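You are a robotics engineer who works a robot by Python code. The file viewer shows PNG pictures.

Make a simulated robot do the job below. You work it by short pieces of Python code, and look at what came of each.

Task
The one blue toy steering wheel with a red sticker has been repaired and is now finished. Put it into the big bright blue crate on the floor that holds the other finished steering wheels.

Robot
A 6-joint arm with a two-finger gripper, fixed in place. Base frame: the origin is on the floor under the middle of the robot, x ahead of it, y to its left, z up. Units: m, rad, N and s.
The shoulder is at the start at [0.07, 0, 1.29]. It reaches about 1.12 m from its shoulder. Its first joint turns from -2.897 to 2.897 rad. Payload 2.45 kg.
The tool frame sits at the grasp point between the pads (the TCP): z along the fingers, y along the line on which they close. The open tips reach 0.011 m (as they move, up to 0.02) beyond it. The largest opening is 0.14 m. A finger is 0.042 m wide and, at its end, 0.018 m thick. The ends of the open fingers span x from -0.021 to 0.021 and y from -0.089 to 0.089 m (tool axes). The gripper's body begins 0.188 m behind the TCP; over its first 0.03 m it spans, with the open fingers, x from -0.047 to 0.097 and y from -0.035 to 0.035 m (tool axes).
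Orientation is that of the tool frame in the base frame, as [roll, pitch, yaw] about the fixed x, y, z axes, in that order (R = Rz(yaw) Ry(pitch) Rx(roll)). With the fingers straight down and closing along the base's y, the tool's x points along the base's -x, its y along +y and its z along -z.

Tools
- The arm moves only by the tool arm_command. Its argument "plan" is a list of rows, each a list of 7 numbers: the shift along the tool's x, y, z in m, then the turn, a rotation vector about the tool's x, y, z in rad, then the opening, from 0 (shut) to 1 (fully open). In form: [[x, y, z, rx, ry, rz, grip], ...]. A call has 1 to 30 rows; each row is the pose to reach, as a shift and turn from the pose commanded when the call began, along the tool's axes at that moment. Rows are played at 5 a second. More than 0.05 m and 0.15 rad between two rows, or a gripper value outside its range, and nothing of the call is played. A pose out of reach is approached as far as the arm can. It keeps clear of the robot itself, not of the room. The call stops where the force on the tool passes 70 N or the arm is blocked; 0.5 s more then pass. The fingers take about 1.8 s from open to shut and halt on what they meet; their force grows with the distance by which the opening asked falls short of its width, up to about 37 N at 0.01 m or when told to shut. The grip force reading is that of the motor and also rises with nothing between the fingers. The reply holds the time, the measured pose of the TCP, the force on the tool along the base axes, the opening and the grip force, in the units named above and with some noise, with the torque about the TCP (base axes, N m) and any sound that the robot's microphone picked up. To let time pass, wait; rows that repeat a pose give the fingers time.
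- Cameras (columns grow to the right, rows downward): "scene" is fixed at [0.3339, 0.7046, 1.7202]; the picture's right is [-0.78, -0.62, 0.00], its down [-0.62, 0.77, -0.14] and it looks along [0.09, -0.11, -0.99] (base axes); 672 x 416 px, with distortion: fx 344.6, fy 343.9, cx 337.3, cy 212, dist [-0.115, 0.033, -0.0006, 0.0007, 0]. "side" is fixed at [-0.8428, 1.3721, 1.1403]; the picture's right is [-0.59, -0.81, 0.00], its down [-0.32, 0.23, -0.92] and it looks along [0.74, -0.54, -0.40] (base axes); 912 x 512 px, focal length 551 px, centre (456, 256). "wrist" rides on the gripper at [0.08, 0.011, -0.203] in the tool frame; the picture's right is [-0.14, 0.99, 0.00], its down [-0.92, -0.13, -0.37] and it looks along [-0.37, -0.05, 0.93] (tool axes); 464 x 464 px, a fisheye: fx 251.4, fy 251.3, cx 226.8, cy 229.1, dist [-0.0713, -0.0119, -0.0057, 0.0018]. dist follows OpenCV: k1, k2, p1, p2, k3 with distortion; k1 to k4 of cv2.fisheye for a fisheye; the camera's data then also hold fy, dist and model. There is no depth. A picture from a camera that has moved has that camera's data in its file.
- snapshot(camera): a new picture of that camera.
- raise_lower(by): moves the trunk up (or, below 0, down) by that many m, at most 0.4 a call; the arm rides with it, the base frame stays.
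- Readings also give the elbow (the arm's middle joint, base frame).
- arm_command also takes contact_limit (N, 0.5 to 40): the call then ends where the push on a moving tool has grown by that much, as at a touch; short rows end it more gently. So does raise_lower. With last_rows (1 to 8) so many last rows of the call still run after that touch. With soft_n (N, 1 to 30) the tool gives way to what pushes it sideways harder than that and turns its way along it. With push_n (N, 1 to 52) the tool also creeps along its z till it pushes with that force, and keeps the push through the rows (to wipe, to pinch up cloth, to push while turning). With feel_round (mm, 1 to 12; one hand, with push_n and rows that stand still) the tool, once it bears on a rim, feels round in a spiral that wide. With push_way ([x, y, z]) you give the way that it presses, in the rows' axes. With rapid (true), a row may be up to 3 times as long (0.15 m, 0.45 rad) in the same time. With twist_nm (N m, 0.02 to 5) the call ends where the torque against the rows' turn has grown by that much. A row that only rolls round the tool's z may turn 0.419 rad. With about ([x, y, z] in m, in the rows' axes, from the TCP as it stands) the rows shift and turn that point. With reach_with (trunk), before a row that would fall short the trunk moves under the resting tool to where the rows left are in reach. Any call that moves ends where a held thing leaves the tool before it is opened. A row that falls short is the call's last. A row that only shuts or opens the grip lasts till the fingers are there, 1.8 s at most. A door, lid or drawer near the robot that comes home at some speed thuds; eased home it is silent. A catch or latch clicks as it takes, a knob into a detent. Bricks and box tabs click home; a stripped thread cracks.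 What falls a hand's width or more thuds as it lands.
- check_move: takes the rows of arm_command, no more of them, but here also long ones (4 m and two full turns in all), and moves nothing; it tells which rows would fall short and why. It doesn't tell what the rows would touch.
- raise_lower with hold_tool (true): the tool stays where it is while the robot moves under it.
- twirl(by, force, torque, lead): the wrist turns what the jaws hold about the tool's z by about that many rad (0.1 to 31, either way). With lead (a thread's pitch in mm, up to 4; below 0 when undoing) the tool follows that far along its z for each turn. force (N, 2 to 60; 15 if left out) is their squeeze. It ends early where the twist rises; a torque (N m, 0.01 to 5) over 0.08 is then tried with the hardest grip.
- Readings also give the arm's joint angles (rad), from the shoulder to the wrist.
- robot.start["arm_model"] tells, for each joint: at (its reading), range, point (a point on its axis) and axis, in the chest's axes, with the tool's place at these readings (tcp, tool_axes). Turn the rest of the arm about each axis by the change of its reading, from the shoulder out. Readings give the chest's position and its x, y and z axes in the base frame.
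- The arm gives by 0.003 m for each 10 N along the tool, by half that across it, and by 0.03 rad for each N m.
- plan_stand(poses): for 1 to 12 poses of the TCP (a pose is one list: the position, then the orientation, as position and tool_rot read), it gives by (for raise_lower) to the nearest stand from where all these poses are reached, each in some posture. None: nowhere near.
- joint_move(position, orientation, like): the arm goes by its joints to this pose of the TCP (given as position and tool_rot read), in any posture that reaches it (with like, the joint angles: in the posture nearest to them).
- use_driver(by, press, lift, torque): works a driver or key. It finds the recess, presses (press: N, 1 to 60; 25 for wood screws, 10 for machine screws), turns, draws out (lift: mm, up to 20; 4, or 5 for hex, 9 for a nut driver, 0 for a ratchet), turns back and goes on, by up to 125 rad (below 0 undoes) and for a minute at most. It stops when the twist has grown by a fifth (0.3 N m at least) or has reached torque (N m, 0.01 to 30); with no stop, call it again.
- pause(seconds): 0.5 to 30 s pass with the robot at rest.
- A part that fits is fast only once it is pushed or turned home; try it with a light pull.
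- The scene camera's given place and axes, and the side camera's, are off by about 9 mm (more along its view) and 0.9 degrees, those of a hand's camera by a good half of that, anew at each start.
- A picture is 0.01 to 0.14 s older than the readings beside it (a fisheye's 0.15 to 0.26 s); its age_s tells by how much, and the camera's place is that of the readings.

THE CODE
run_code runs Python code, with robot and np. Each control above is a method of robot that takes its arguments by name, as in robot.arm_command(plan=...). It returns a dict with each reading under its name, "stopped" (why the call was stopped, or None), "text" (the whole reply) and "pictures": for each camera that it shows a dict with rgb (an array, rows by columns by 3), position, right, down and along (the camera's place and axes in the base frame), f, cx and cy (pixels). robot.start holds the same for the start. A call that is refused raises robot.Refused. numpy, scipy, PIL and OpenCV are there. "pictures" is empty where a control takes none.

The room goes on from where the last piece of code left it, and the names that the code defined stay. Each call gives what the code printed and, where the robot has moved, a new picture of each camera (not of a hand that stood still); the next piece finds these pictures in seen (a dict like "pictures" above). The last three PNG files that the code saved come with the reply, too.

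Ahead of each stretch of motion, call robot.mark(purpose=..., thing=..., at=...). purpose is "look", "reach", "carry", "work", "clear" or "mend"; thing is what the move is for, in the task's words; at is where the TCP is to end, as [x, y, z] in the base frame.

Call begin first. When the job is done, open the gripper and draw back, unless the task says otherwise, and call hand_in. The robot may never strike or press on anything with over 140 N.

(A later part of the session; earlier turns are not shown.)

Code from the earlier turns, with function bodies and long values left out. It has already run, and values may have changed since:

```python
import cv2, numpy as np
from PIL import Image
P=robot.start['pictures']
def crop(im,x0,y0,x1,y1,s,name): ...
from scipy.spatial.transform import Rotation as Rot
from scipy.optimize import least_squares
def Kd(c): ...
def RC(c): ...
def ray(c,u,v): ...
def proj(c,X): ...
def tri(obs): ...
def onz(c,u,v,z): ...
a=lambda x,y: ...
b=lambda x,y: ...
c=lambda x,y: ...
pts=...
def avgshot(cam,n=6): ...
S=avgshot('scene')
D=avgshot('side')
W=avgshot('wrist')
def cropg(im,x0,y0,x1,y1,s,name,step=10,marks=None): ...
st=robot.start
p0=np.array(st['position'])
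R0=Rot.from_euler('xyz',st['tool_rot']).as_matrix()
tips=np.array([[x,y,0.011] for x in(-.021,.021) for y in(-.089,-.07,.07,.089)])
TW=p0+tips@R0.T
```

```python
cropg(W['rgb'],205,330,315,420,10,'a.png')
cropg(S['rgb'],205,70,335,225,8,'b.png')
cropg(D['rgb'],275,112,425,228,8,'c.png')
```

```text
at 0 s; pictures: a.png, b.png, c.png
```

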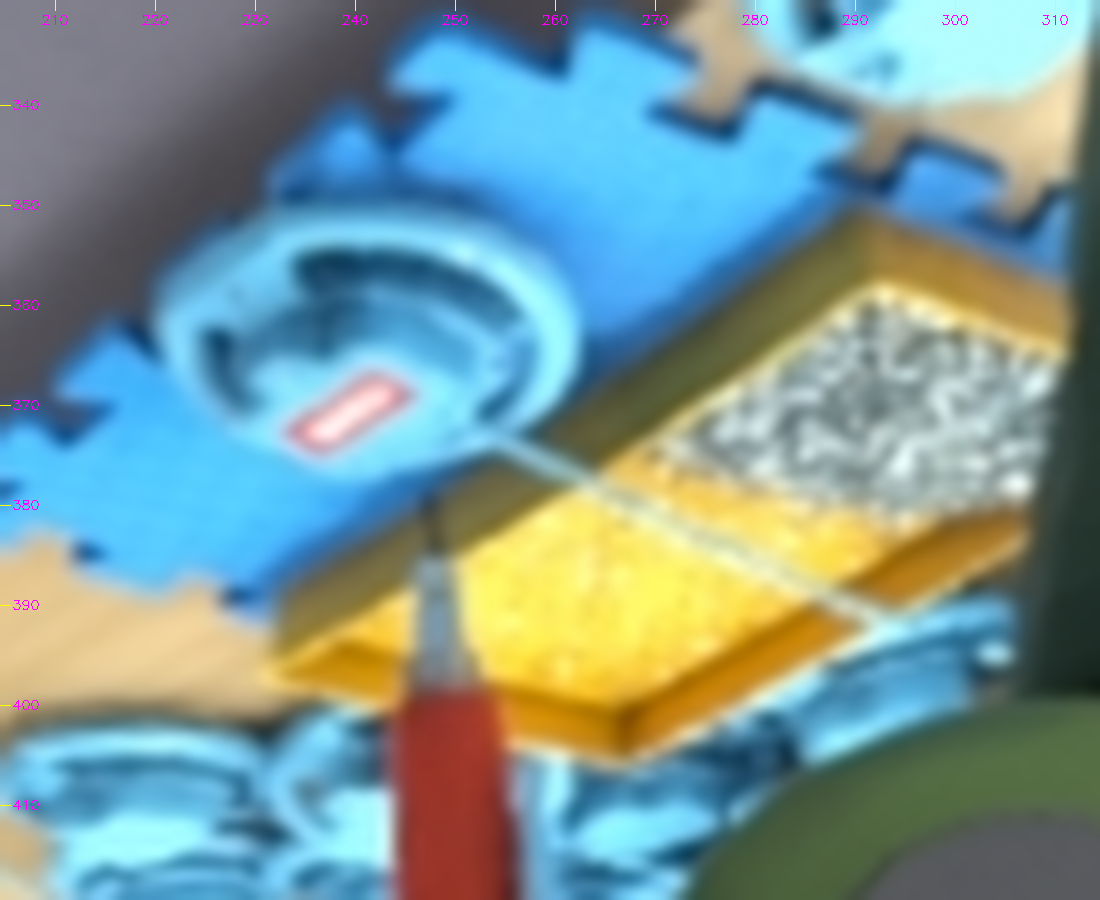

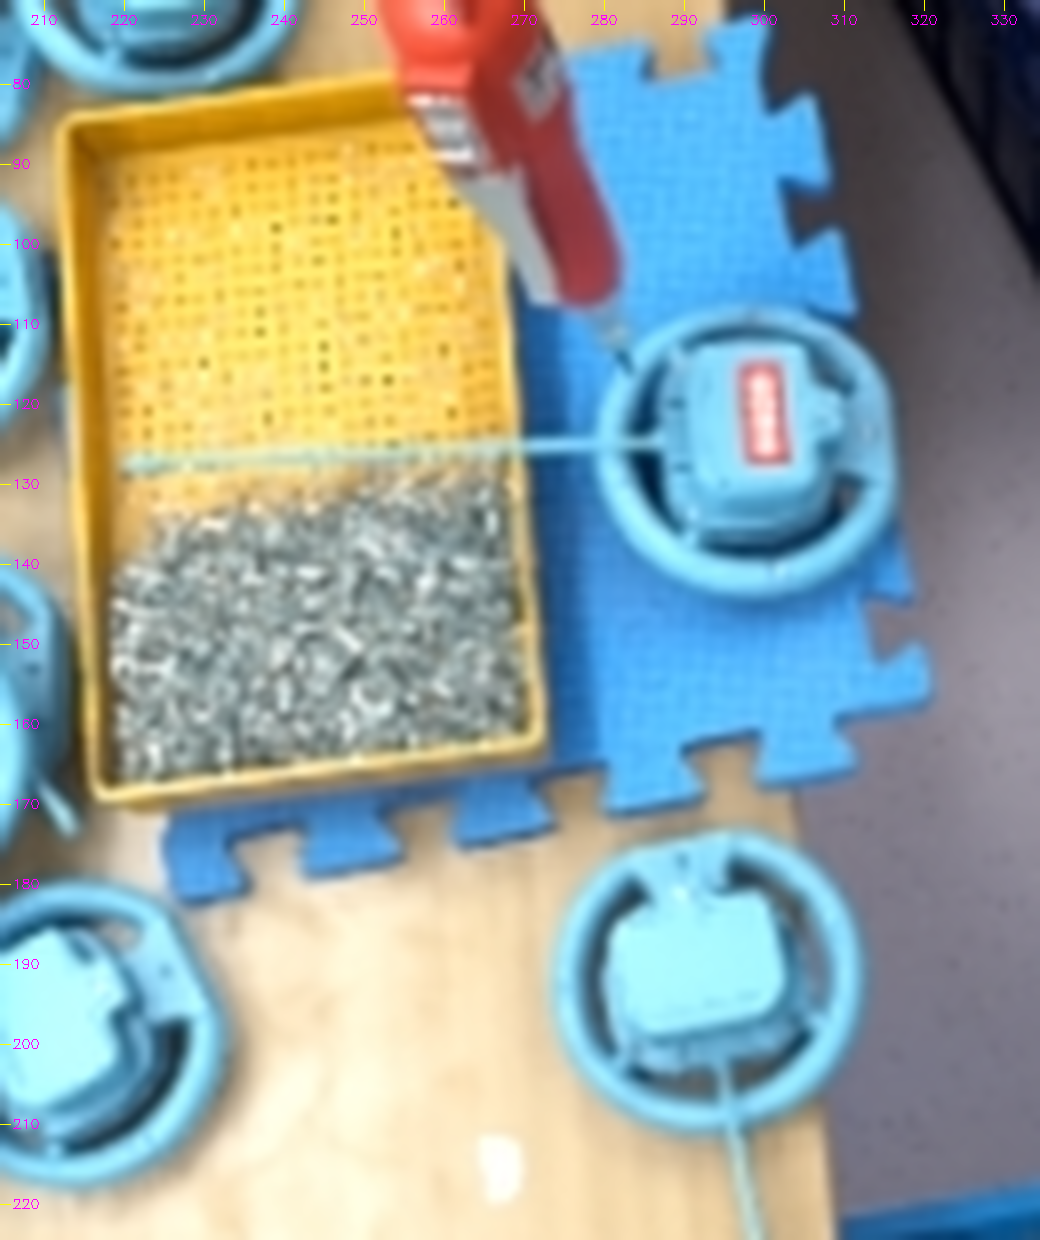

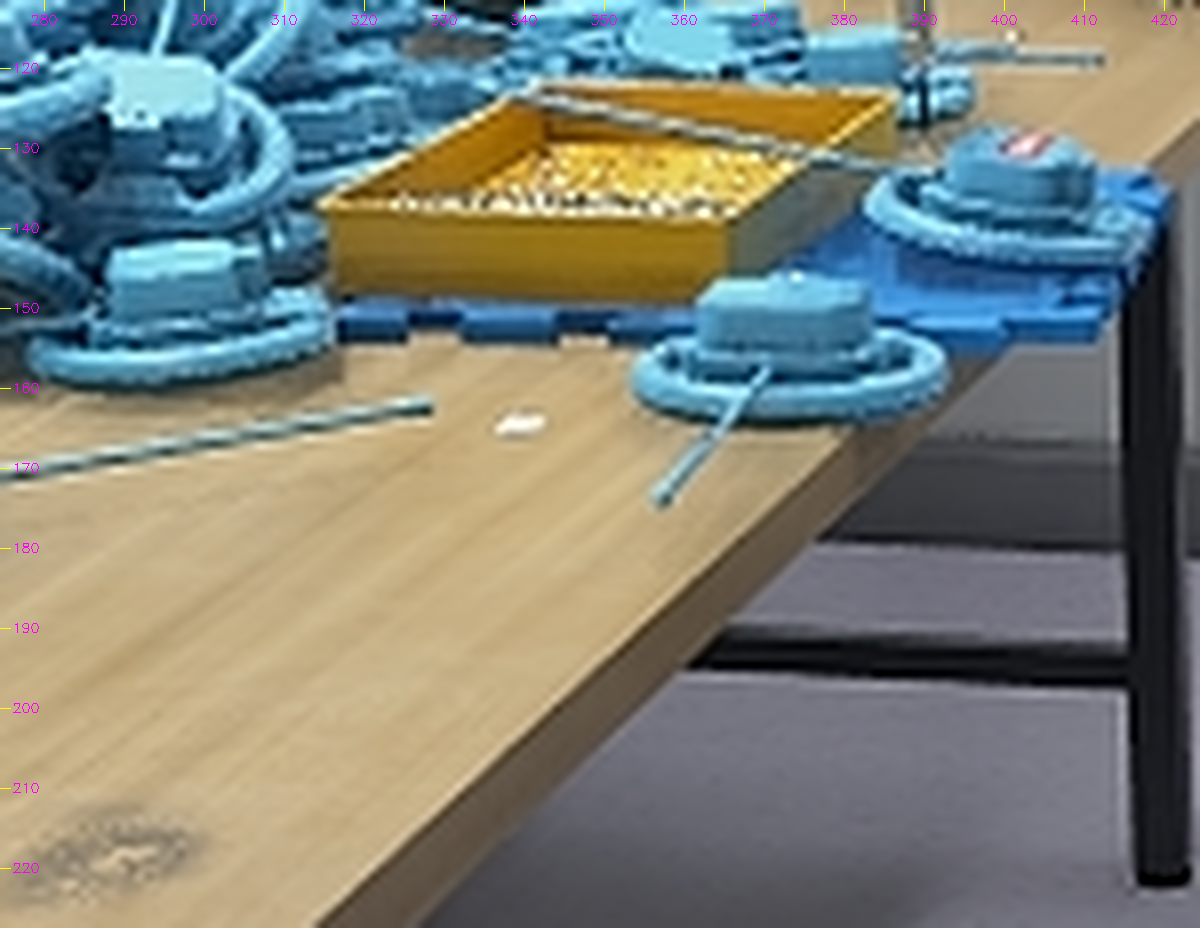

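```python
def mk(x0,y0,s): return lambda x,y:(x0+(x+.5)/s-.5,y0+(y+.5)/s-.5)
w1=mk(205,330,10); s1=mk(205,70,8); d1=mk(275,112,8)
s2=mk(290,180,5); d2=mk(270,270,4); w2=mk(160,30,5); s3=mk(255,85,14); d3=mk(365,100,16); d4=mk(320,0,5)
obs={
'sticker':{'S':s3(636,513),'D':d3(610,481),'W':w1(349,413)},
'anttip':{'S':s1(122,465),'D':d1(519,93),'W':w1(897,630)},
'drvtip':{'S':s3(402,440),'D':d3(407,452),'W':w1(428,495)},
'trayNR':{'S':s1(540,741),'D':d1(729,221),'W':w1(879,289)},
'trayNL':{'S':s1(98,795),'D':d1(324,207)},
'trayFL':{'S':s1(63,122),'D':d1(541,82),'W':w1(624,765)},
'trayFR':{'D':d1(891,95),'W':w1(270,677)},
'paper':{'S':s1(501,1168),'D':d1(520,424)},
'knot':{'S':(298.6,374.6),'D':d1(120,856),'W':(432,180)},
'crate1':{'S':s2(648,127),'D':d2(1040,135),'W':w2(82,713)},
'crate2':{'S':s2(795,858),'D':d2(1088,700),'W':w2(541,68)},
'crate3':{'D':d2(90,643),'W':w2(1073,492)},
'crate4':{'D':d2(360,108),'W':w2(661,1077)},
'wA':{'S':s2(497,684),'D':d2(710,392),'W':w2(680,398)},
'wB':{'S':s2(300,446),'D':d2(568,257),'W':w2(628,728)},
'wC':{'S':s2(543,497),'D':d2(820,284),'W':w2(487,503)},
'wD':{'S':s2(385,720),'D':d2(550,462),'W':w2(778,455)},
}
cams0={'S':S,'D':D,'W':W}
def adj(c,x):
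    c=dict(c); Rm=RC(c)@Rot.from_rotvec(x[3:]).as_matrix().T
    c['position']=np.array(c['position'])+x[:3]; c['right'],c['down'],c['along']=Rm; return c
names=list(obs)
X0=np.array([tri([(cams0[k],p) for k,p in obs[n].items()])[0] for n in names])
fl=p0+R0@np.array([0,.082,.011]); fr=p0+R0@np.array([0,-.082,.011])
def res(x,verbose=False):
    cs={k:adj(cams0[k],x[6*i:6*i+6]) for i,k in enumerate('SDW')}
    X=x[18:].reshape(-1,3); r=[]
    for n,Xi in zip(names,X):
        rr=[(proj(cs[k],Xi)[0]-p) for k,p in obs[n].items()]
        if verbose: print(n,Xi.round(4),np.round(rr,1).tolist())
        r+=list(np.ravel(rr)/0.6)
    for i,s in enumerate([1,1,.55]):
        r+=list(x[6*i:6*i+3]/(0.006*s))+list(x[6*i+3:6*i+6]/(0.009*s))
    f=list((proj(cs['D'],fl)[0]-(466.7,89))/1.2)+list((proj(cs['D'],fr)[0]-(520.6,84.3))/1.2)
    f+=list((proj(cs['S'],fl)[0]-(427,256))/2)
    f+=[((proj(cs['W'],TW[[5,6]]).mean(0)[0])-223.5)/1.5]
    if verbose: print('fingers',np.round(f,1))
    r+=f
    z=[X[names.index(n)][2] for n in('crate1','crate2','crate3','crate4')]; r+=list((z-np.mean(z))/0.002)
    z=[X[names.index(n)][2] for n in('trayNR','trayNL','trayFL','trayFR')]; r+=list((z-np.mean(z))/0.002)
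    r+=[(X[names.index('paper')][2]-X[names.index('knot')][2])/0.002]
    return np.array(r)
sol=least_squares(res,np.r_[np.zeros(18),X0.ravel()],loss='soft_l1')
res(sol.x,True); print(sol.x[:18].reshape(3,6).round(4))
xS,xD,xW=sol.x[:18].reshape(3,6)
S1,D1,W1=adj(S,xS),adj(D,xD),adj(W,xW)
PT=dict(zip(names,sol.x[18:].reshape(-1,3)))
```

```text
sticker [0.6621 0.4591 0.8025] [[-0.1, 0.1], [0.2, 0.1], [0.0, 0.2]]
anttip [0.8221 0.6142 0.8158] [[1.1, -0.6], [-4.4, -0.1], [0.2, -0.3]]
drvtip [0.7099 0.4766 0.8028] [[-0.1, 0.0], [0.4, 0.1], [0.1, 0.1]]
trayNR [0.6485 0.5993 0.7927] [[-0.1, 0.1], [-0.2, -0.2], [-0.4, -0.4]]
trayNL [0.7594 0.7119 0.7922] [[0.0, 0.0], [-0.0, -0.0]]
trayFL [0.9472 0.5293 0.7926] [[-0.2, -0.0], [0.3, 0.1], [0.1, -0.2]]
trayFR [0.8413 0.417  0.7917] [[0.1, -0.1], [0.1, 0.0]]
paper [0.5709 0.7243 0.7499] [[-0.3, 0.2], [0.3, -0.3]]
knot [0.2206 1.007  0.751 ] [[0.1, -0.2], [-0.5, -0.1], [-0.7, -0.2]]
crate1 [0.212  0.3048 0.3281] [[0.0, -0.0], [-0.8, 0.3], [-0.9, -0.2]]
crate2 [-0.2412  0.6993  0.3262] [[0.2, -0.1], [0.0, -0.1], [0.4, -0.2]]
crate3 [0.1026 1.0971 0.3269] [[0.2, 0.1], [0.8, 0.2]]
crate4 [0.5545 0.7001 0.3277] [[0.6, 0.5], [0.6, 0.8]]
wA [0.0412 0.7376 0.3719] [[0.5, 0.3], [-0.6, -0.0], [-0.8, 0.1]]
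wB [0.2746 0.6882 0.3298] [[0.1, -0.2], [0.0, 0.1], [0.3, 0.0]]
wC [0.1043 0.6021 0.3633] [[-0.4, -0.3], [0.1, -0.0], [0.1, -0.4]]
wD [0.0846 0.8206 0.3319] [[-0.2, 1.3], [0.4, 0.0], [-0.1, 0.9]]
fingers [ 0.3  0.3 -0.6  0.1 -0.4  0.  -0.1]
[[ 0.0021 -0.0023  0.0041 -0.0044  0.0028  0.0025]
 [ 0.0003 -0.0007 -0.0006 -0.0005  0.0068 -0.0087]
 [ 0.0002  0.0016 -0.0039  0.0011 -0.0009  0.0021]]
at 0 s; pictures: none, as the robot has not moved
```

```python
tipA=tri([(S1,obs['anttip']['S']),(W1,obs['anttip']['W'])]);print('tip',tipA)
# antenna line from image lines
lines={'S':[s1(130,465),s1(400,452),s1(655,442)],'D':[d1(545,96),d1(700,133),d1(890,167),d3(0,467),d3(300,527)],'W':[w1(500,440),w1(700,535),w1(880,622)]}
cs={'S':S1,'D':D1,'W':W1}
def lres(x):
    A=np.array([0.69,x[0],x[1]]);d=np.array([np.cos(x[2])*np.cos(x[3]),np.sin(x[2])*np.cos(x[3]),np.sin(x[3])]);r=[]
    for k in lines:
        for p in lines[k]:
            o,e=ray(cs[k],*p);n=np.cross(e,d);r.append((A-o)@n/np.linalg.norm(n)*1000)
    return r
s=least_squares(lres,[0.49,0.79,0.78,0.15]);print(s.x,np.degrees(s.x[2:]),np.round(s.fun,1))
az,el=s.x[2:]
u=np.array([np.cos(az)*np.cos(el),np.sin(az)*np.cos(el),np.sin(el)]);v=np.array([-np.sin(az),np.cos(az),0]);n=np.cross(u,v)
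Fw=np.c_[u,v,n];stk=PT['sticker']
def onplane(c,p,X,nn):
    o,d=ray(c,*p);return o+d*((X-o)@nn)/(d@nn)
print('ant pt',(np.array([0.69,*s.x[:2]])-stk)@Fw)
for nm,p in {'top far L':s3(510,395),'top far R':s3(705,390),'top near L':s3(525,650),'top near R':s3(725,640),'nub':s3(775,515),'front':s3(505,520)}.items():
    print(nm,((onplane(S1,p,stk,n)-stk)@Fw).round(4))
print('driver tip',(PT['drvtip']-stk)@Fw)
print('drvtop',tri([(S1,a(365,165)),(D1,d4(322,252))]))
def ring(c,R): 
    t=np.linspace(0,2*np.pi,50);return stk+(np.c_[c[0]+R*np.cos(t),c[1]+R*np.sin(t),c[2]+0*t])@Fw.T
def box(u0,u1,hv,z):
    q=[[a_,b_,z] for a_ in np.linspace(u0,u1,8) for b_ in(-hv,hv)]+[[a_,b_,z] for a_ in (u0,u1) for b_ in np.linspace(-hv,hv,8)]
    return stk+np.array(q)@Fw.T
M=[(ring([0.003,0,-0.03],0.052),(255,0,0)),(box(-0.016,0.025,0.026,0),(255,255,0)),(box(-0.016,0.025,0.026,-0.018),(0,0,0))]
cropg(S['rgb'],265,95,325,155,14,'a.png',marks=[(proj(S1,m),c_) for m,c_ in M])
cropg(D['rgb'],370,115,430,155,16,'b.png',marks=[(proj(D1,m),c_) for m,c_ in M])
cropg(W['rgb'],210,340,275,390,14,'c.png',marks=[(proj(W1,m),c_) for m,c_ in M])
```

```text
tip (array([0.8245, 0.6156, 0.815 ]), [array([ 0.2, -0.6]), array([ 0.5, -0.3])])
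[0.48711115 0.7879903  0.78159129 0.16880102] [44.78188243  9.6715858 ] [ 0.3 -0.   0.  -0.8  0.9 -1.3  1.   0.4 -0.5  0.8 -0.8]
ant pt [ 0.03649321  0.00021982 -0.02097822]
top far L [ 0.0232 -0.0269  0.    ]
top far R [-0.0166 -0.0268 -0.    ]
top near L [ 0.0244  0.0283 -0.    ]
top near R [-0.016   0.0278  0.    ]
nub [-0.0285  0.0011  0.    ]
front [0.0263 0.0002 0.    ]
driver tip [ 0.04562808 -0.02129232 -0.00756119]
drvtop (array([0.7308, 0.476 , 1.0356]), [array([ 0.4, -0.1]), array([-0.3,  0. ])])
at 0 s; pictures: a.png, b.png, c.png
```

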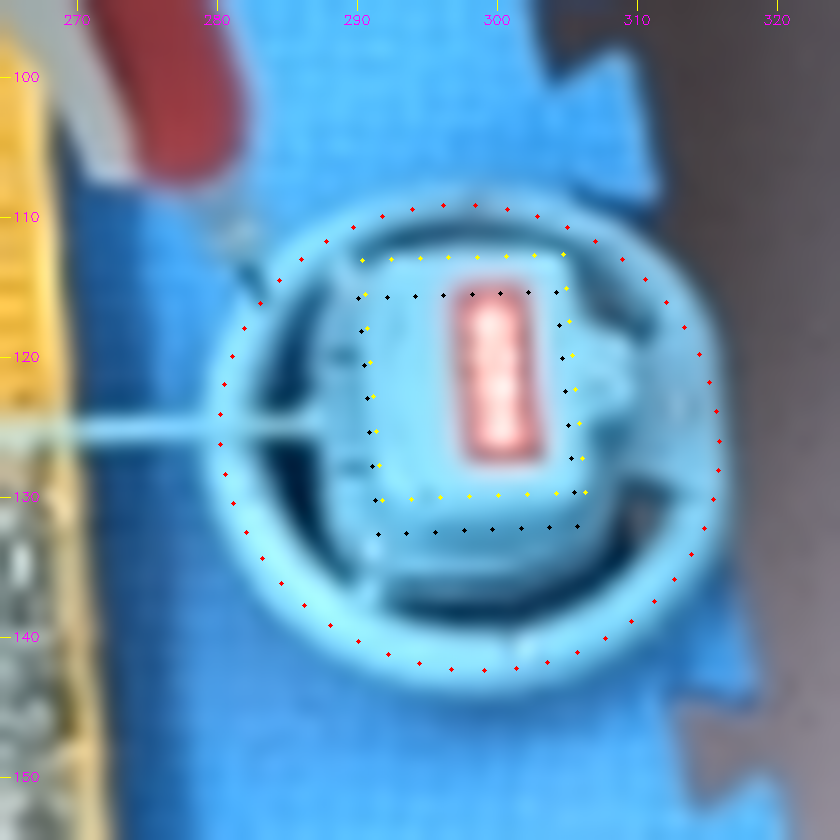

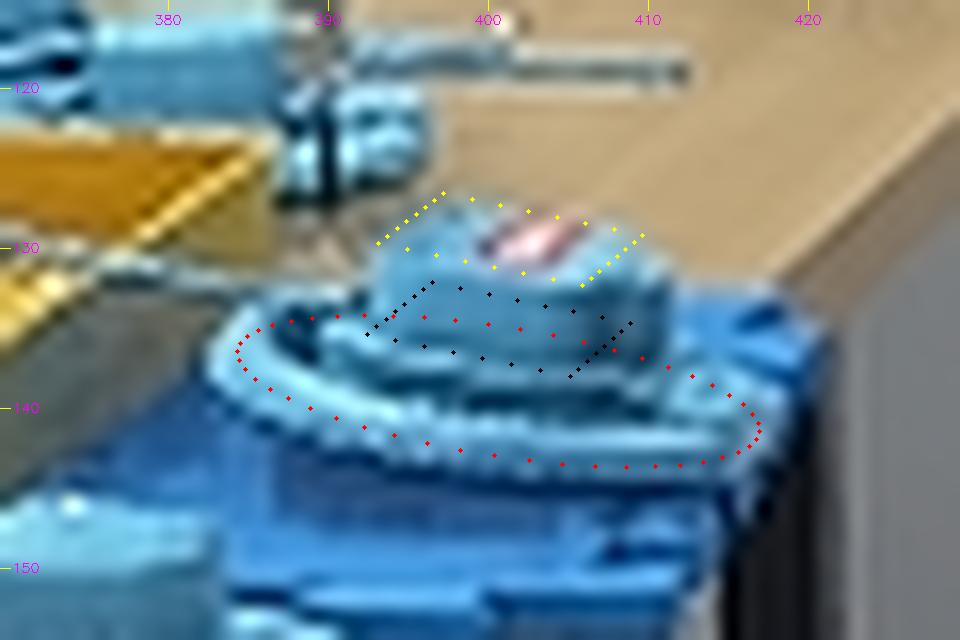

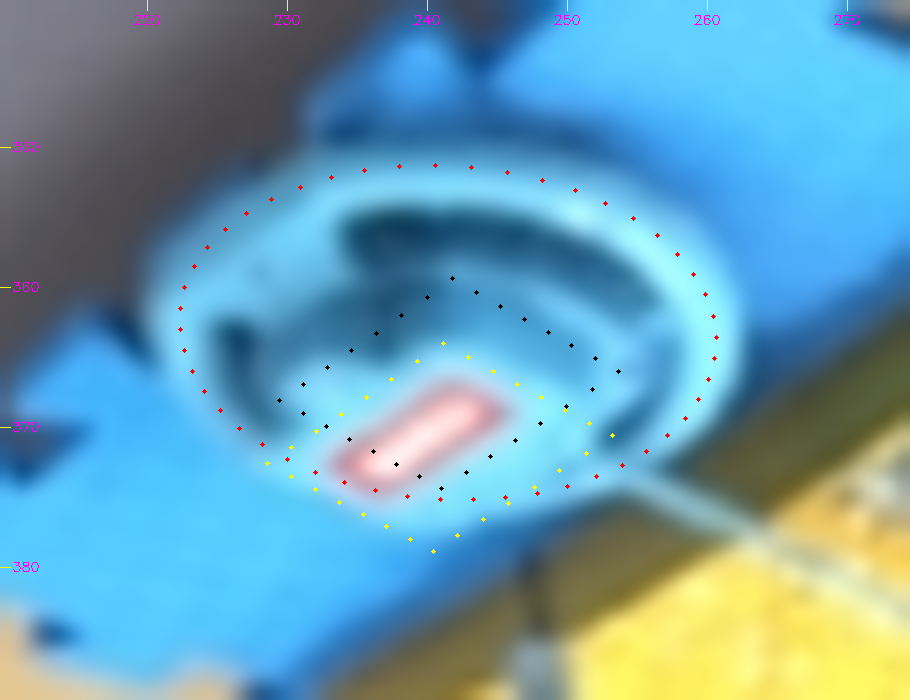

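```python
C1=PT['crate1'].copy();e1=(PT['crate4']-PT['crate1']+PT['crate3']-PT['crate2']);e1[2]=0;e1/=np.linalg.norm(e1);e2=np.array([-e1[1],e1[0],0]);C1[2]=0
Fc=np.c_[e1,e2,[0,0,1]]
toC=lambda X:(np.asarray(X)-C1)@Fc
frC=lambda q:C1+np.asarray(q,float)@Fc.T
print(np.degrees(np.arctan2(e1[1],e1[0])),[toC(PT[k]).round(3) for k in('crate2','crate3','crate4','sticker')])
print('table edge',[toC(onz(S1,*p,0.75)).round(3) for p in[(295,60),(305,172),(308.5,222),(325,375)]])
def ortho(c,z,res_=0.0006,x=(-.03,.56),y=(-.03,.63)):
    A,B=np.meshgrid(np.arange(*x,res_),np.arange(y[1],y[0],-res_))
    X=frC(np.c_[A.ravel(),B.ravel(),np.full(A.size,z)])
    uv=projf(c,X).astype(np.float32)
    return cv2.remap(c['rgb'],uv[:,0].reshape(A.shape),uv[:,1].reshape(A.shape),cv2.INTER_CUBIC)
def projf(c,X):
    if c.get('model')=='fisheye': return proj(c,X)
    Y=(X-c['position'])@RC(c).T;x=Y[:,0]/Y[:,2];y=Y[:,1]/Y[:,2];K=Kd(c)
    if c.get('model')=='radial':
        k1,k2,p1,p2,k3=c['dist'];r2=x*x+y*y;f=1+k1*r2+k2*r2**2+k3*r2**3
        x,y=x*f+2*p1*x*y+p2*(r2+2*x*x),y*f+p1*(r2+2*y*y)+2*p2*x*y
    return np.c_[K[0,0]*x+K[0,2],K[1,1]*y+K[1,2]]
def grid(im,res_=0.0006,x0=-.03,y1=.63):
    im=im.copy()
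    for t in np.arange(0,.61,.1):
        for q in np.arange(0,.61,.1):
            cv2.drawMarker(im,(int((t-x0)/res_),int((y1-q)/res_)),(255,0,0),0,8,1)
        cv2.putText(im,'%.1f'%t,(int((t-x0)/res_)-10,im.shape[0]-8),0,.6,(255,255,0),2);cv2.putText(im,'%.1f'%t,(2,int((y1-t)/res_)+5),0,.6,(255,255,0),2)
    return im
Image.fromarray(grid(ortho(W1,0.27))).save('a.png');Image.fromarray(grid(ortho(S1,0.27))).save('b.png')
cropg(D['rgb'],325,275,545,450,6,'c.png')
```

```text
49.122310199522964 [array([0.002, 0.601, 0.326]), array([0.527, 0.601, 0.327]), array([ 0.523, -0.   ,  0.328]), array([ 0.411, -0.239,  0.803])]
table edge [array([ 0.396, -0.469,  0.75 ]), array([ 0.423, -0.104,  0.75 ]), array([0.438, 0.042, 0.75 ]), array([0.466, 0.467, 0.75 ])]
at 0 s; pictures: a.png, b.png, c.png
```

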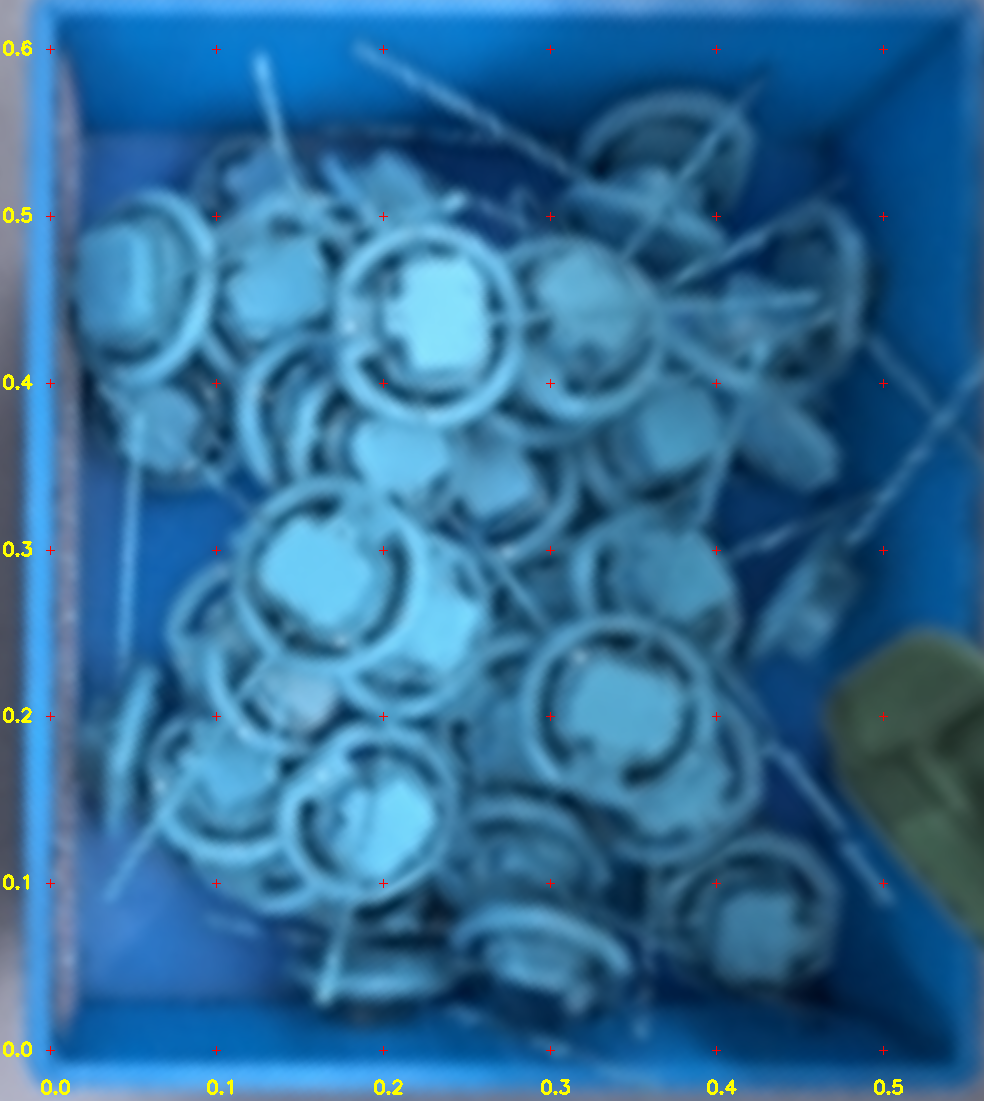

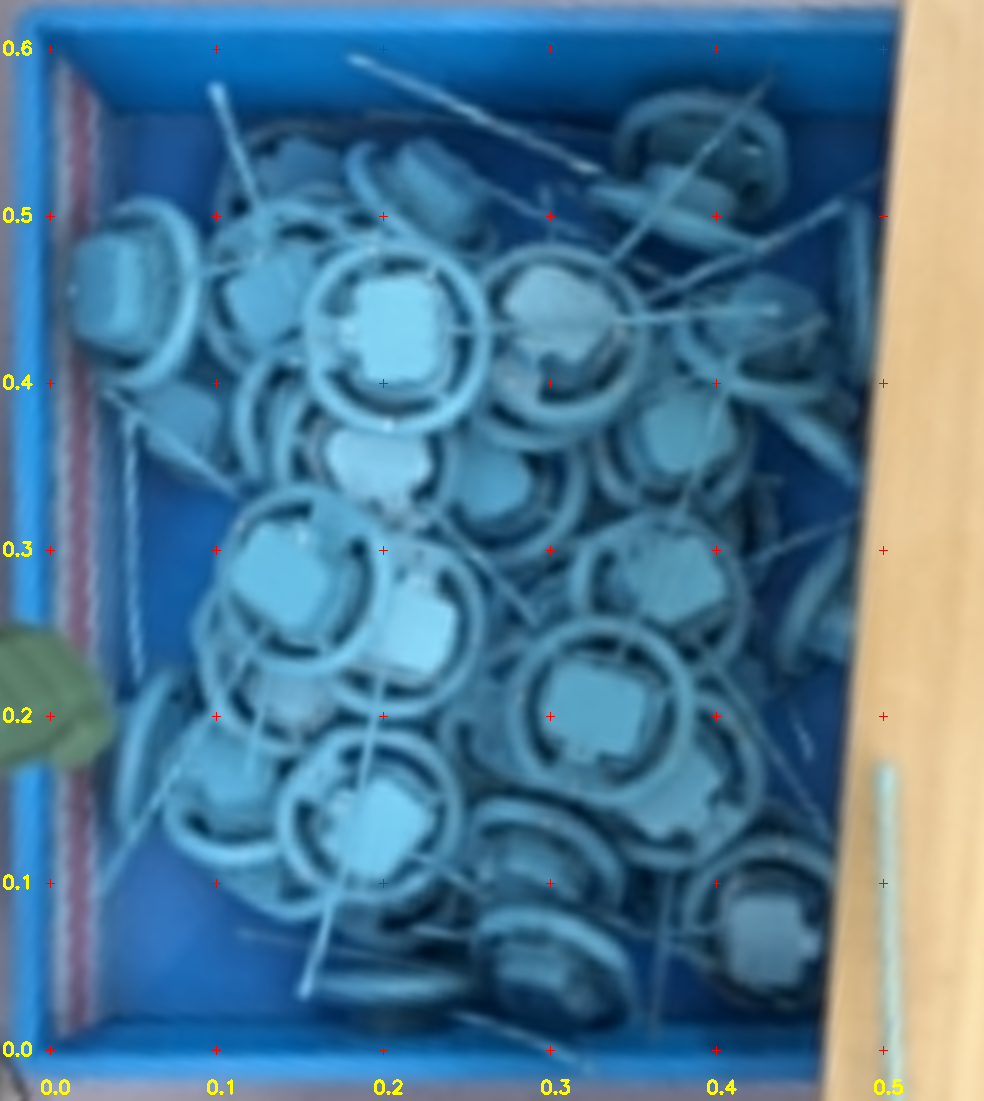

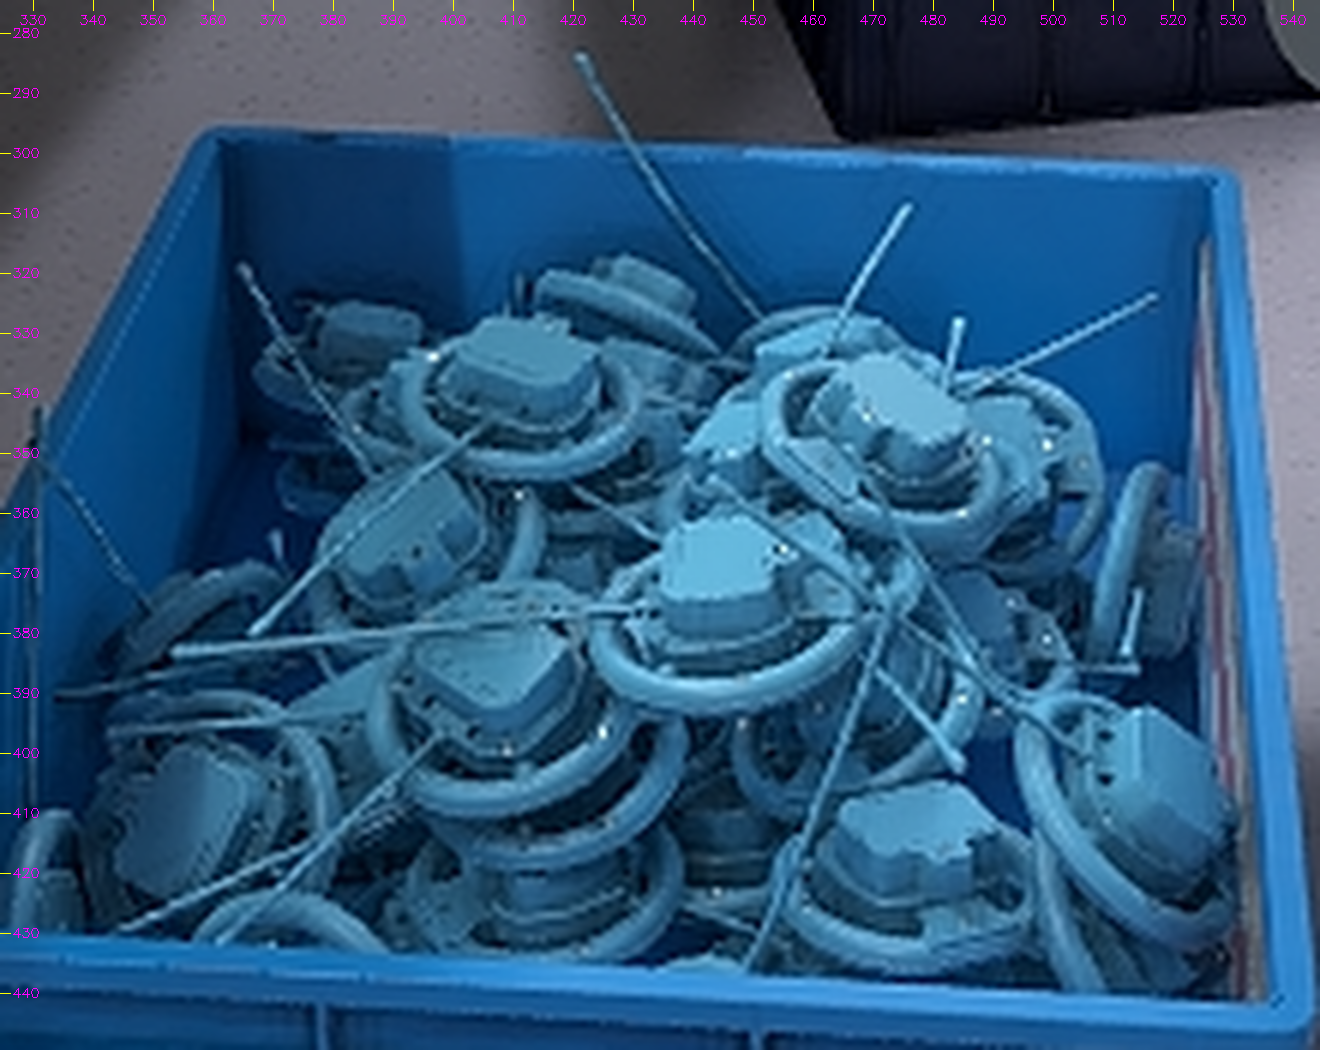

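```python
from scipy.spatial.transform import Slerp
def toolR(az,tilt,roll=0):
    h=np.array([np.cos(az),np.sin(az),0]);y=np.array([-np.sin(az),np.cos(az),0])
    z=np.sin(tilt)*h-np.cos(tilt)*np.array([0,0,1.]);x=np.cross(y,z)
    return np.c_[x,y,z]@Rot.from_rotvec([roll,0,0]).as_matrix()
cmd={'p':p0.copy(),'R':R0.copy()}
def rows(poses):
    out=[]
    for p,R,g in poses:
        out.append([*map(float,cmd['R'].T@(p-cmd['p'])),*map(float,Rot.from_matrix(cmd['R'].T@R).as_rotvec()),float(g)])
    return out
def steps(r):
    r=np.array(r);q=np.vstack([np.zeros(7),r])
    return np.linalg.norm(np.diff(q[:,:3],axis=0),axis=1).round(3),np.linalg.norm(np.diff(q[:,3:6],axis=0),axis=1).round(3)
def go(poses,**k):
    r=robot.arm_command(plan=rows(poses),**k);print(r['text'])
    pm=np.array(r['position']);Rm=Rot.from_euler('xyz',r['tool_rot']).as_matrix()
    if r['stopped'] is None and np.linalg.norm(pm-poses[-1][0])<0.004: cmd['p'],cmd['R']=poses[-1][0].copy(),poses[-1][1].copy()
    else: cmd['p'],cmd['R']=pm,Rm
    return r
def bez(Ps,t):
    Ps=[np.array(p,float) for p in Ps]
    while len(Ps)>1: Ps=[(1-t)*a_+t*b_ for a_,b_ in zip(Ps,Ps[1:])]
    return Ps[0]
def ease(N,acc=0.25):
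    t=(np.arange(N)+.5)/N;w=np.minimum(1,np.minimum(t,1-t)/acc);s=np.cumsum(w);return s/s[-1]
def curve(Ps,Ra,Rb,ga,gb,N,rspan=(0,1),acc=0.25):
    T=np.linspace(0,1,400);Q=np.array([bez(Ps,t) for t in T]);L=np.r_[0,np.cumsum(np.linalg.norm(np.diff(Q,axis=0),axis=1))];L/=L[-1]
    sl=Slerp([0,1],Rot.from_matrix([Ra,Rb]));out=[]
    for s in ease(N,acc):
        f=float(np.clip((s-rspan[0])/(rspan[1]-rspan[0]),0,1))
        out.append((bez(Ps,np.interp(s,L,T)),sl(f).as_matrix(),ga+(gb-ga)*f))
    return out
Rg=toolR(az,np.radians(20));pg=stk+0.004*u+0.003*n
pre=pg-0.075*Rg[:,2]
path=curve([p0,p0+[0.2,-0.03,0.0],pre-0.09*Rg[:,2]-0.02*u,pre],R0,Rg,1,0.6,16,rspan=(0,0.85))
print(pg,pre,steps(rows(path)))
print(robot.check_move(plan=rows(path+[(pg,Rg,.6)]))['text'])
eul=lambda R:list(map(float,Rot.from_matrix(R).as_euler('xyz')))
for q,t in [((0.26,0.11,0.29),15),((0.26,0.11,0.29),20),((0.24,0.12,0.31),10),((0.27,0.17,0.32),20),((0.27,0.30,0.33),30),((0.08,0.08,0.2),10)]:
    print(q,t,robot.plan_stand(poses=[[*map(float,frC(q)),*eul(toolR(np.radians(55),np.radians(t)))]])['text'])
print(robot.plan_stand(poses=[[*map(float,pg),*eul(Rg)]])['text'])
```

```text
[0.66455988 0.46155429 0.80616884] [0.64635261 0.44348511 0.87664578] (array([0.005, 0.015, 0.026, 0.036, 0.041, 0.041, 0.041, 0.041, 0.041,
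       0.041, 0.041, 0.041, 0.036, 0.025, 0.015, 0.005]), array([0.01 , 0.031, 0.052, 0.073, 0.083, 0.083, 0.083, 0.083, 0.083,
       0.083, 0.083, 0.083, 0.017, 0.   , 0.   , 0.   ]))
every row is in reach
(0.26, 0.11, 0.29) 15 by: None
(0.26, 0.11, 0.29) 20 by: None
(0.24, 0.12, 0.31) 10 by: None
(0.27, 0.17, 0.32) 20 by: None
(0.27, 0.3, 0.33) 30 by: None
(0.08, 0.08, 0.2) 10 by: None
by: -0.1
at 0 s; pictures: scene, wrist, side
```

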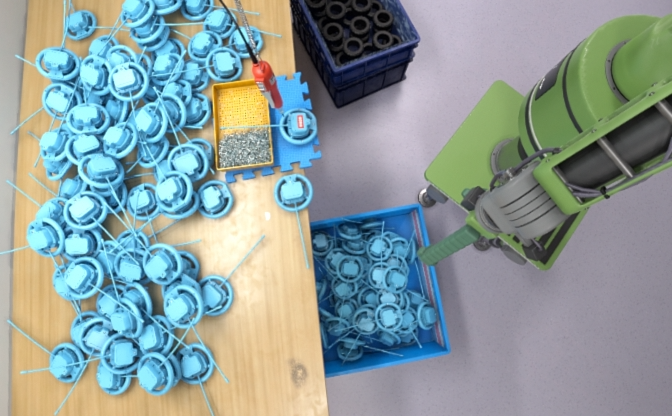

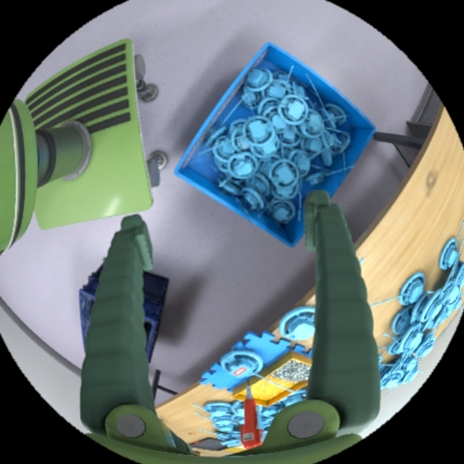

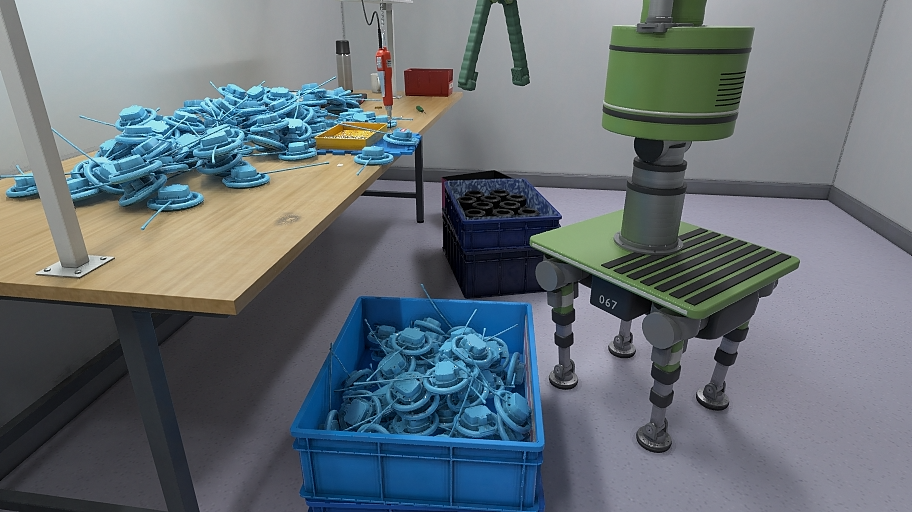

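```python
am=st['arm_model'];q0=np.array(am['at']);rng=np.array(am['range'])
def fk(q,chest=np.array([0.0398,-0.0005,1.1894]),allp=False):
    R=np.eye(3);t=np.zeros(3);pts=[]
    for i in range(7):
        ax=np.array(am['axis'][i]);pt=np.array(am['point'][i]);pts.append(chest+R@pt+t)
        if np.linalg.norm(ax)<.5: continue
        Ri=Rot.from_rotvec(ax/np.linalg.norm(ax)*(q[i]-q0[i])).as_matrix()
        t=t+R@(pt-Ri@pt);R=R@Ri
    o=(chest+R@np.array(am['tcp'])+t,R@np.array(am['tool_axes']).T)
    return o+(np.array(pts),) if allp else o
idx=[0,1,3,4,5,6]
def ik(p,R,qi=None):
    def f(x):
        q=np.zeros(7);q[idx]=x;pp,RR=fk(q);return np.r_[pp-p,0.3*Rot.from_matrix(RR@R.T).as_rotvec()]
    x0=np.array([-np.arctan2(p[1],p[0]-.07),1.8,.8,0,.3,0.]) if qi is None else qi[idx]
    best=None
    for j4,j5 in[(0,.3),(0,-.3),(1.2,.3),(-1.2,.3)]:
        x0[3]=j4;x0[4]=j5;x0[5]=-j4
        s=least_squares(f,x0,bounds=(rng[idx,0],rng[idx,1]))
        if best is None or s.cost<best.cost-1e-9: best=s
        if best.cost<1e-9:break
    q=np.zeros(7);q[idx]=best.x;return q,np.sqrt(2*best.cost)
def lowest(xy,R):
    lo,hi=0.15,0.6
    for i in range(8):
        m=(lo+hi)/2
        ok='None' not in robot.plan_stand(poses=[[*map(float,frC((*xy,m))),*eul(R)]])['text']
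        if ok: hi=m
        else: lo=m
    return round(hi,3)
for xy in[(0.08,0.08),(0.2,0.13),(0.26,0.11),(0.07,0.3),(0.27,0.3)]:
    X=frC((*xy,0));azr=np.arctan2(X[1],X[0]-.07)
    print(xy,'r',np.hypot(X[0]-.07,X[1]).round(3),'az',np.degrees(azr).round(),[(t,lowest(xy,toolR(azr,np.radians(t)))) for t in(5,15,25)])
```

```text
(0.08, 0.08) r 0.439 az 72.0 [(5, 0.259), (15, 0.263), (25, 0.285)]
(0.2, 0.13) r 0.569 az 72.0 [(5, 0.333), (15, 0.292), (25, 0.292)]
(0.26, 0.11) r 0.617 az 68.0 [(5, 0.387), (15, 0.336), (25, 0.308)]
(0.07, 0.3) r 0.555 az 94.0 [(5, 0.321), (15, 0.284), (25, 0.289)]
(0.27, 0.3) r 0.711 az 83.0 [(5, 0.531), (15, 0.447), (25, 0.4)]
at 0 s; pictures: scene, wrist, side
```

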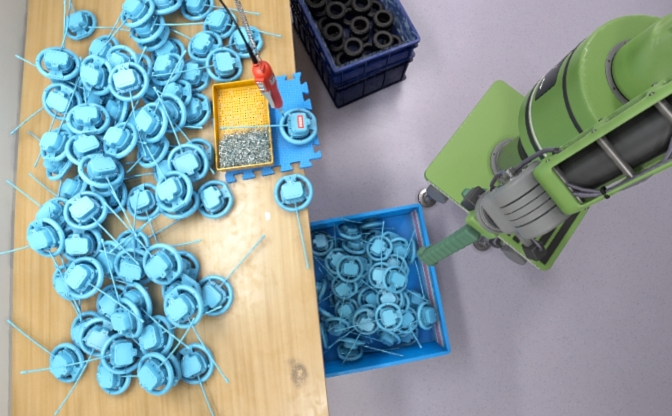

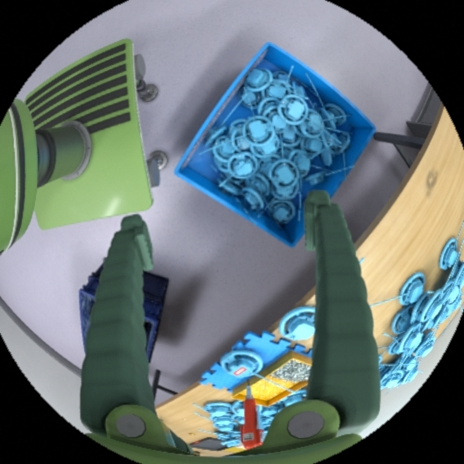

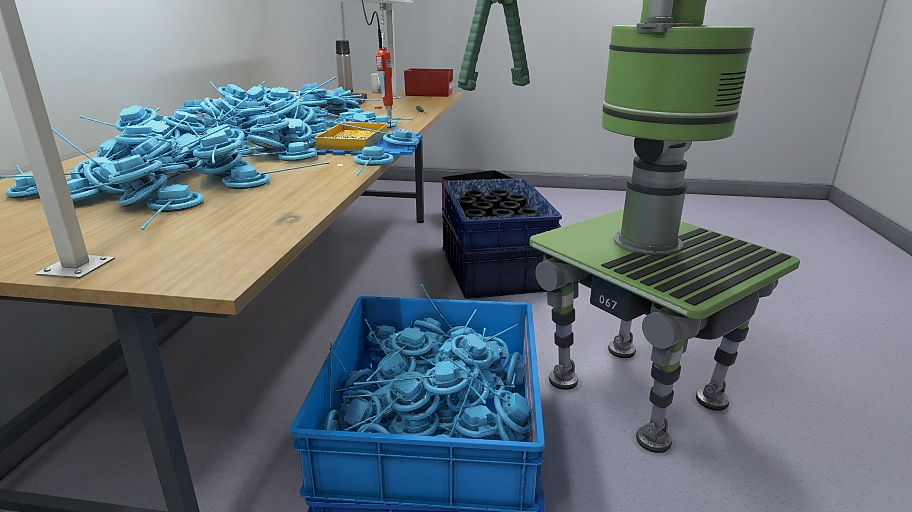

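```python
robot.mark(purpose="reach",thing="blue toy steering wheel with the red sticker",at=[float(x) for x in pg])
r=go(path)
W2=avgshot('wrist',4);S2=avgshot('scene',4);D2=avgshot('side',4)
def adjW(c,xw=None):
    # carry the start correction along with the tool
    xw=xW if xw is None else xw
    Rd=RC(c).T@RC(W)
    return adj(c,np.r_[Rd@xw[:3],Rd@xw[3:]])
M=[(ring([0.003,0,-0.03],0.056),(255,0,0)),(box(-0.016,0.025,0.0275,0),(255,255,0)),(np.array([stk,PT['drvtip']]),(0,255,0))]
cropg(W2['rgb'],140,140,320,330,6,'a.png',marks=[(proj(adjW(W2),m),c_) for m,c_ in M])
cropg(D2['rgb'],340,0,500,170,6,'b.png')
```

```text
time_s: 3.9
position: [0.6454, 0.4426, 0.8759]
tool_rot: [3.141, 0.351, -2.364]
wrist_force: [0.4, -0.2, 0.2]
wrist_torque: [-0.01, 0.01, -0.02]
opening: 0.0839
gripper_force: 0.1
joint angles: [-0.634, 1.011, 0.0, 1.555, 0.215, 0.236, -0.344]
elbow: [0.3686, 0.2206, 1.4786]
joints allow a turn about the tool's z of: [3.316, -2.618]
trunk travel left (down, up): [-0.1, 0.13]
chest position: [0.0397, -0.0005, 1.2894]
chest axes: [[1.0, 0.0, 0.0001], [0.0, 1.0, 0.0], [-0.0001, 0.0, 1.0]]
at 4 s; pictures: scene, wrist, side, a.png, b.png
```

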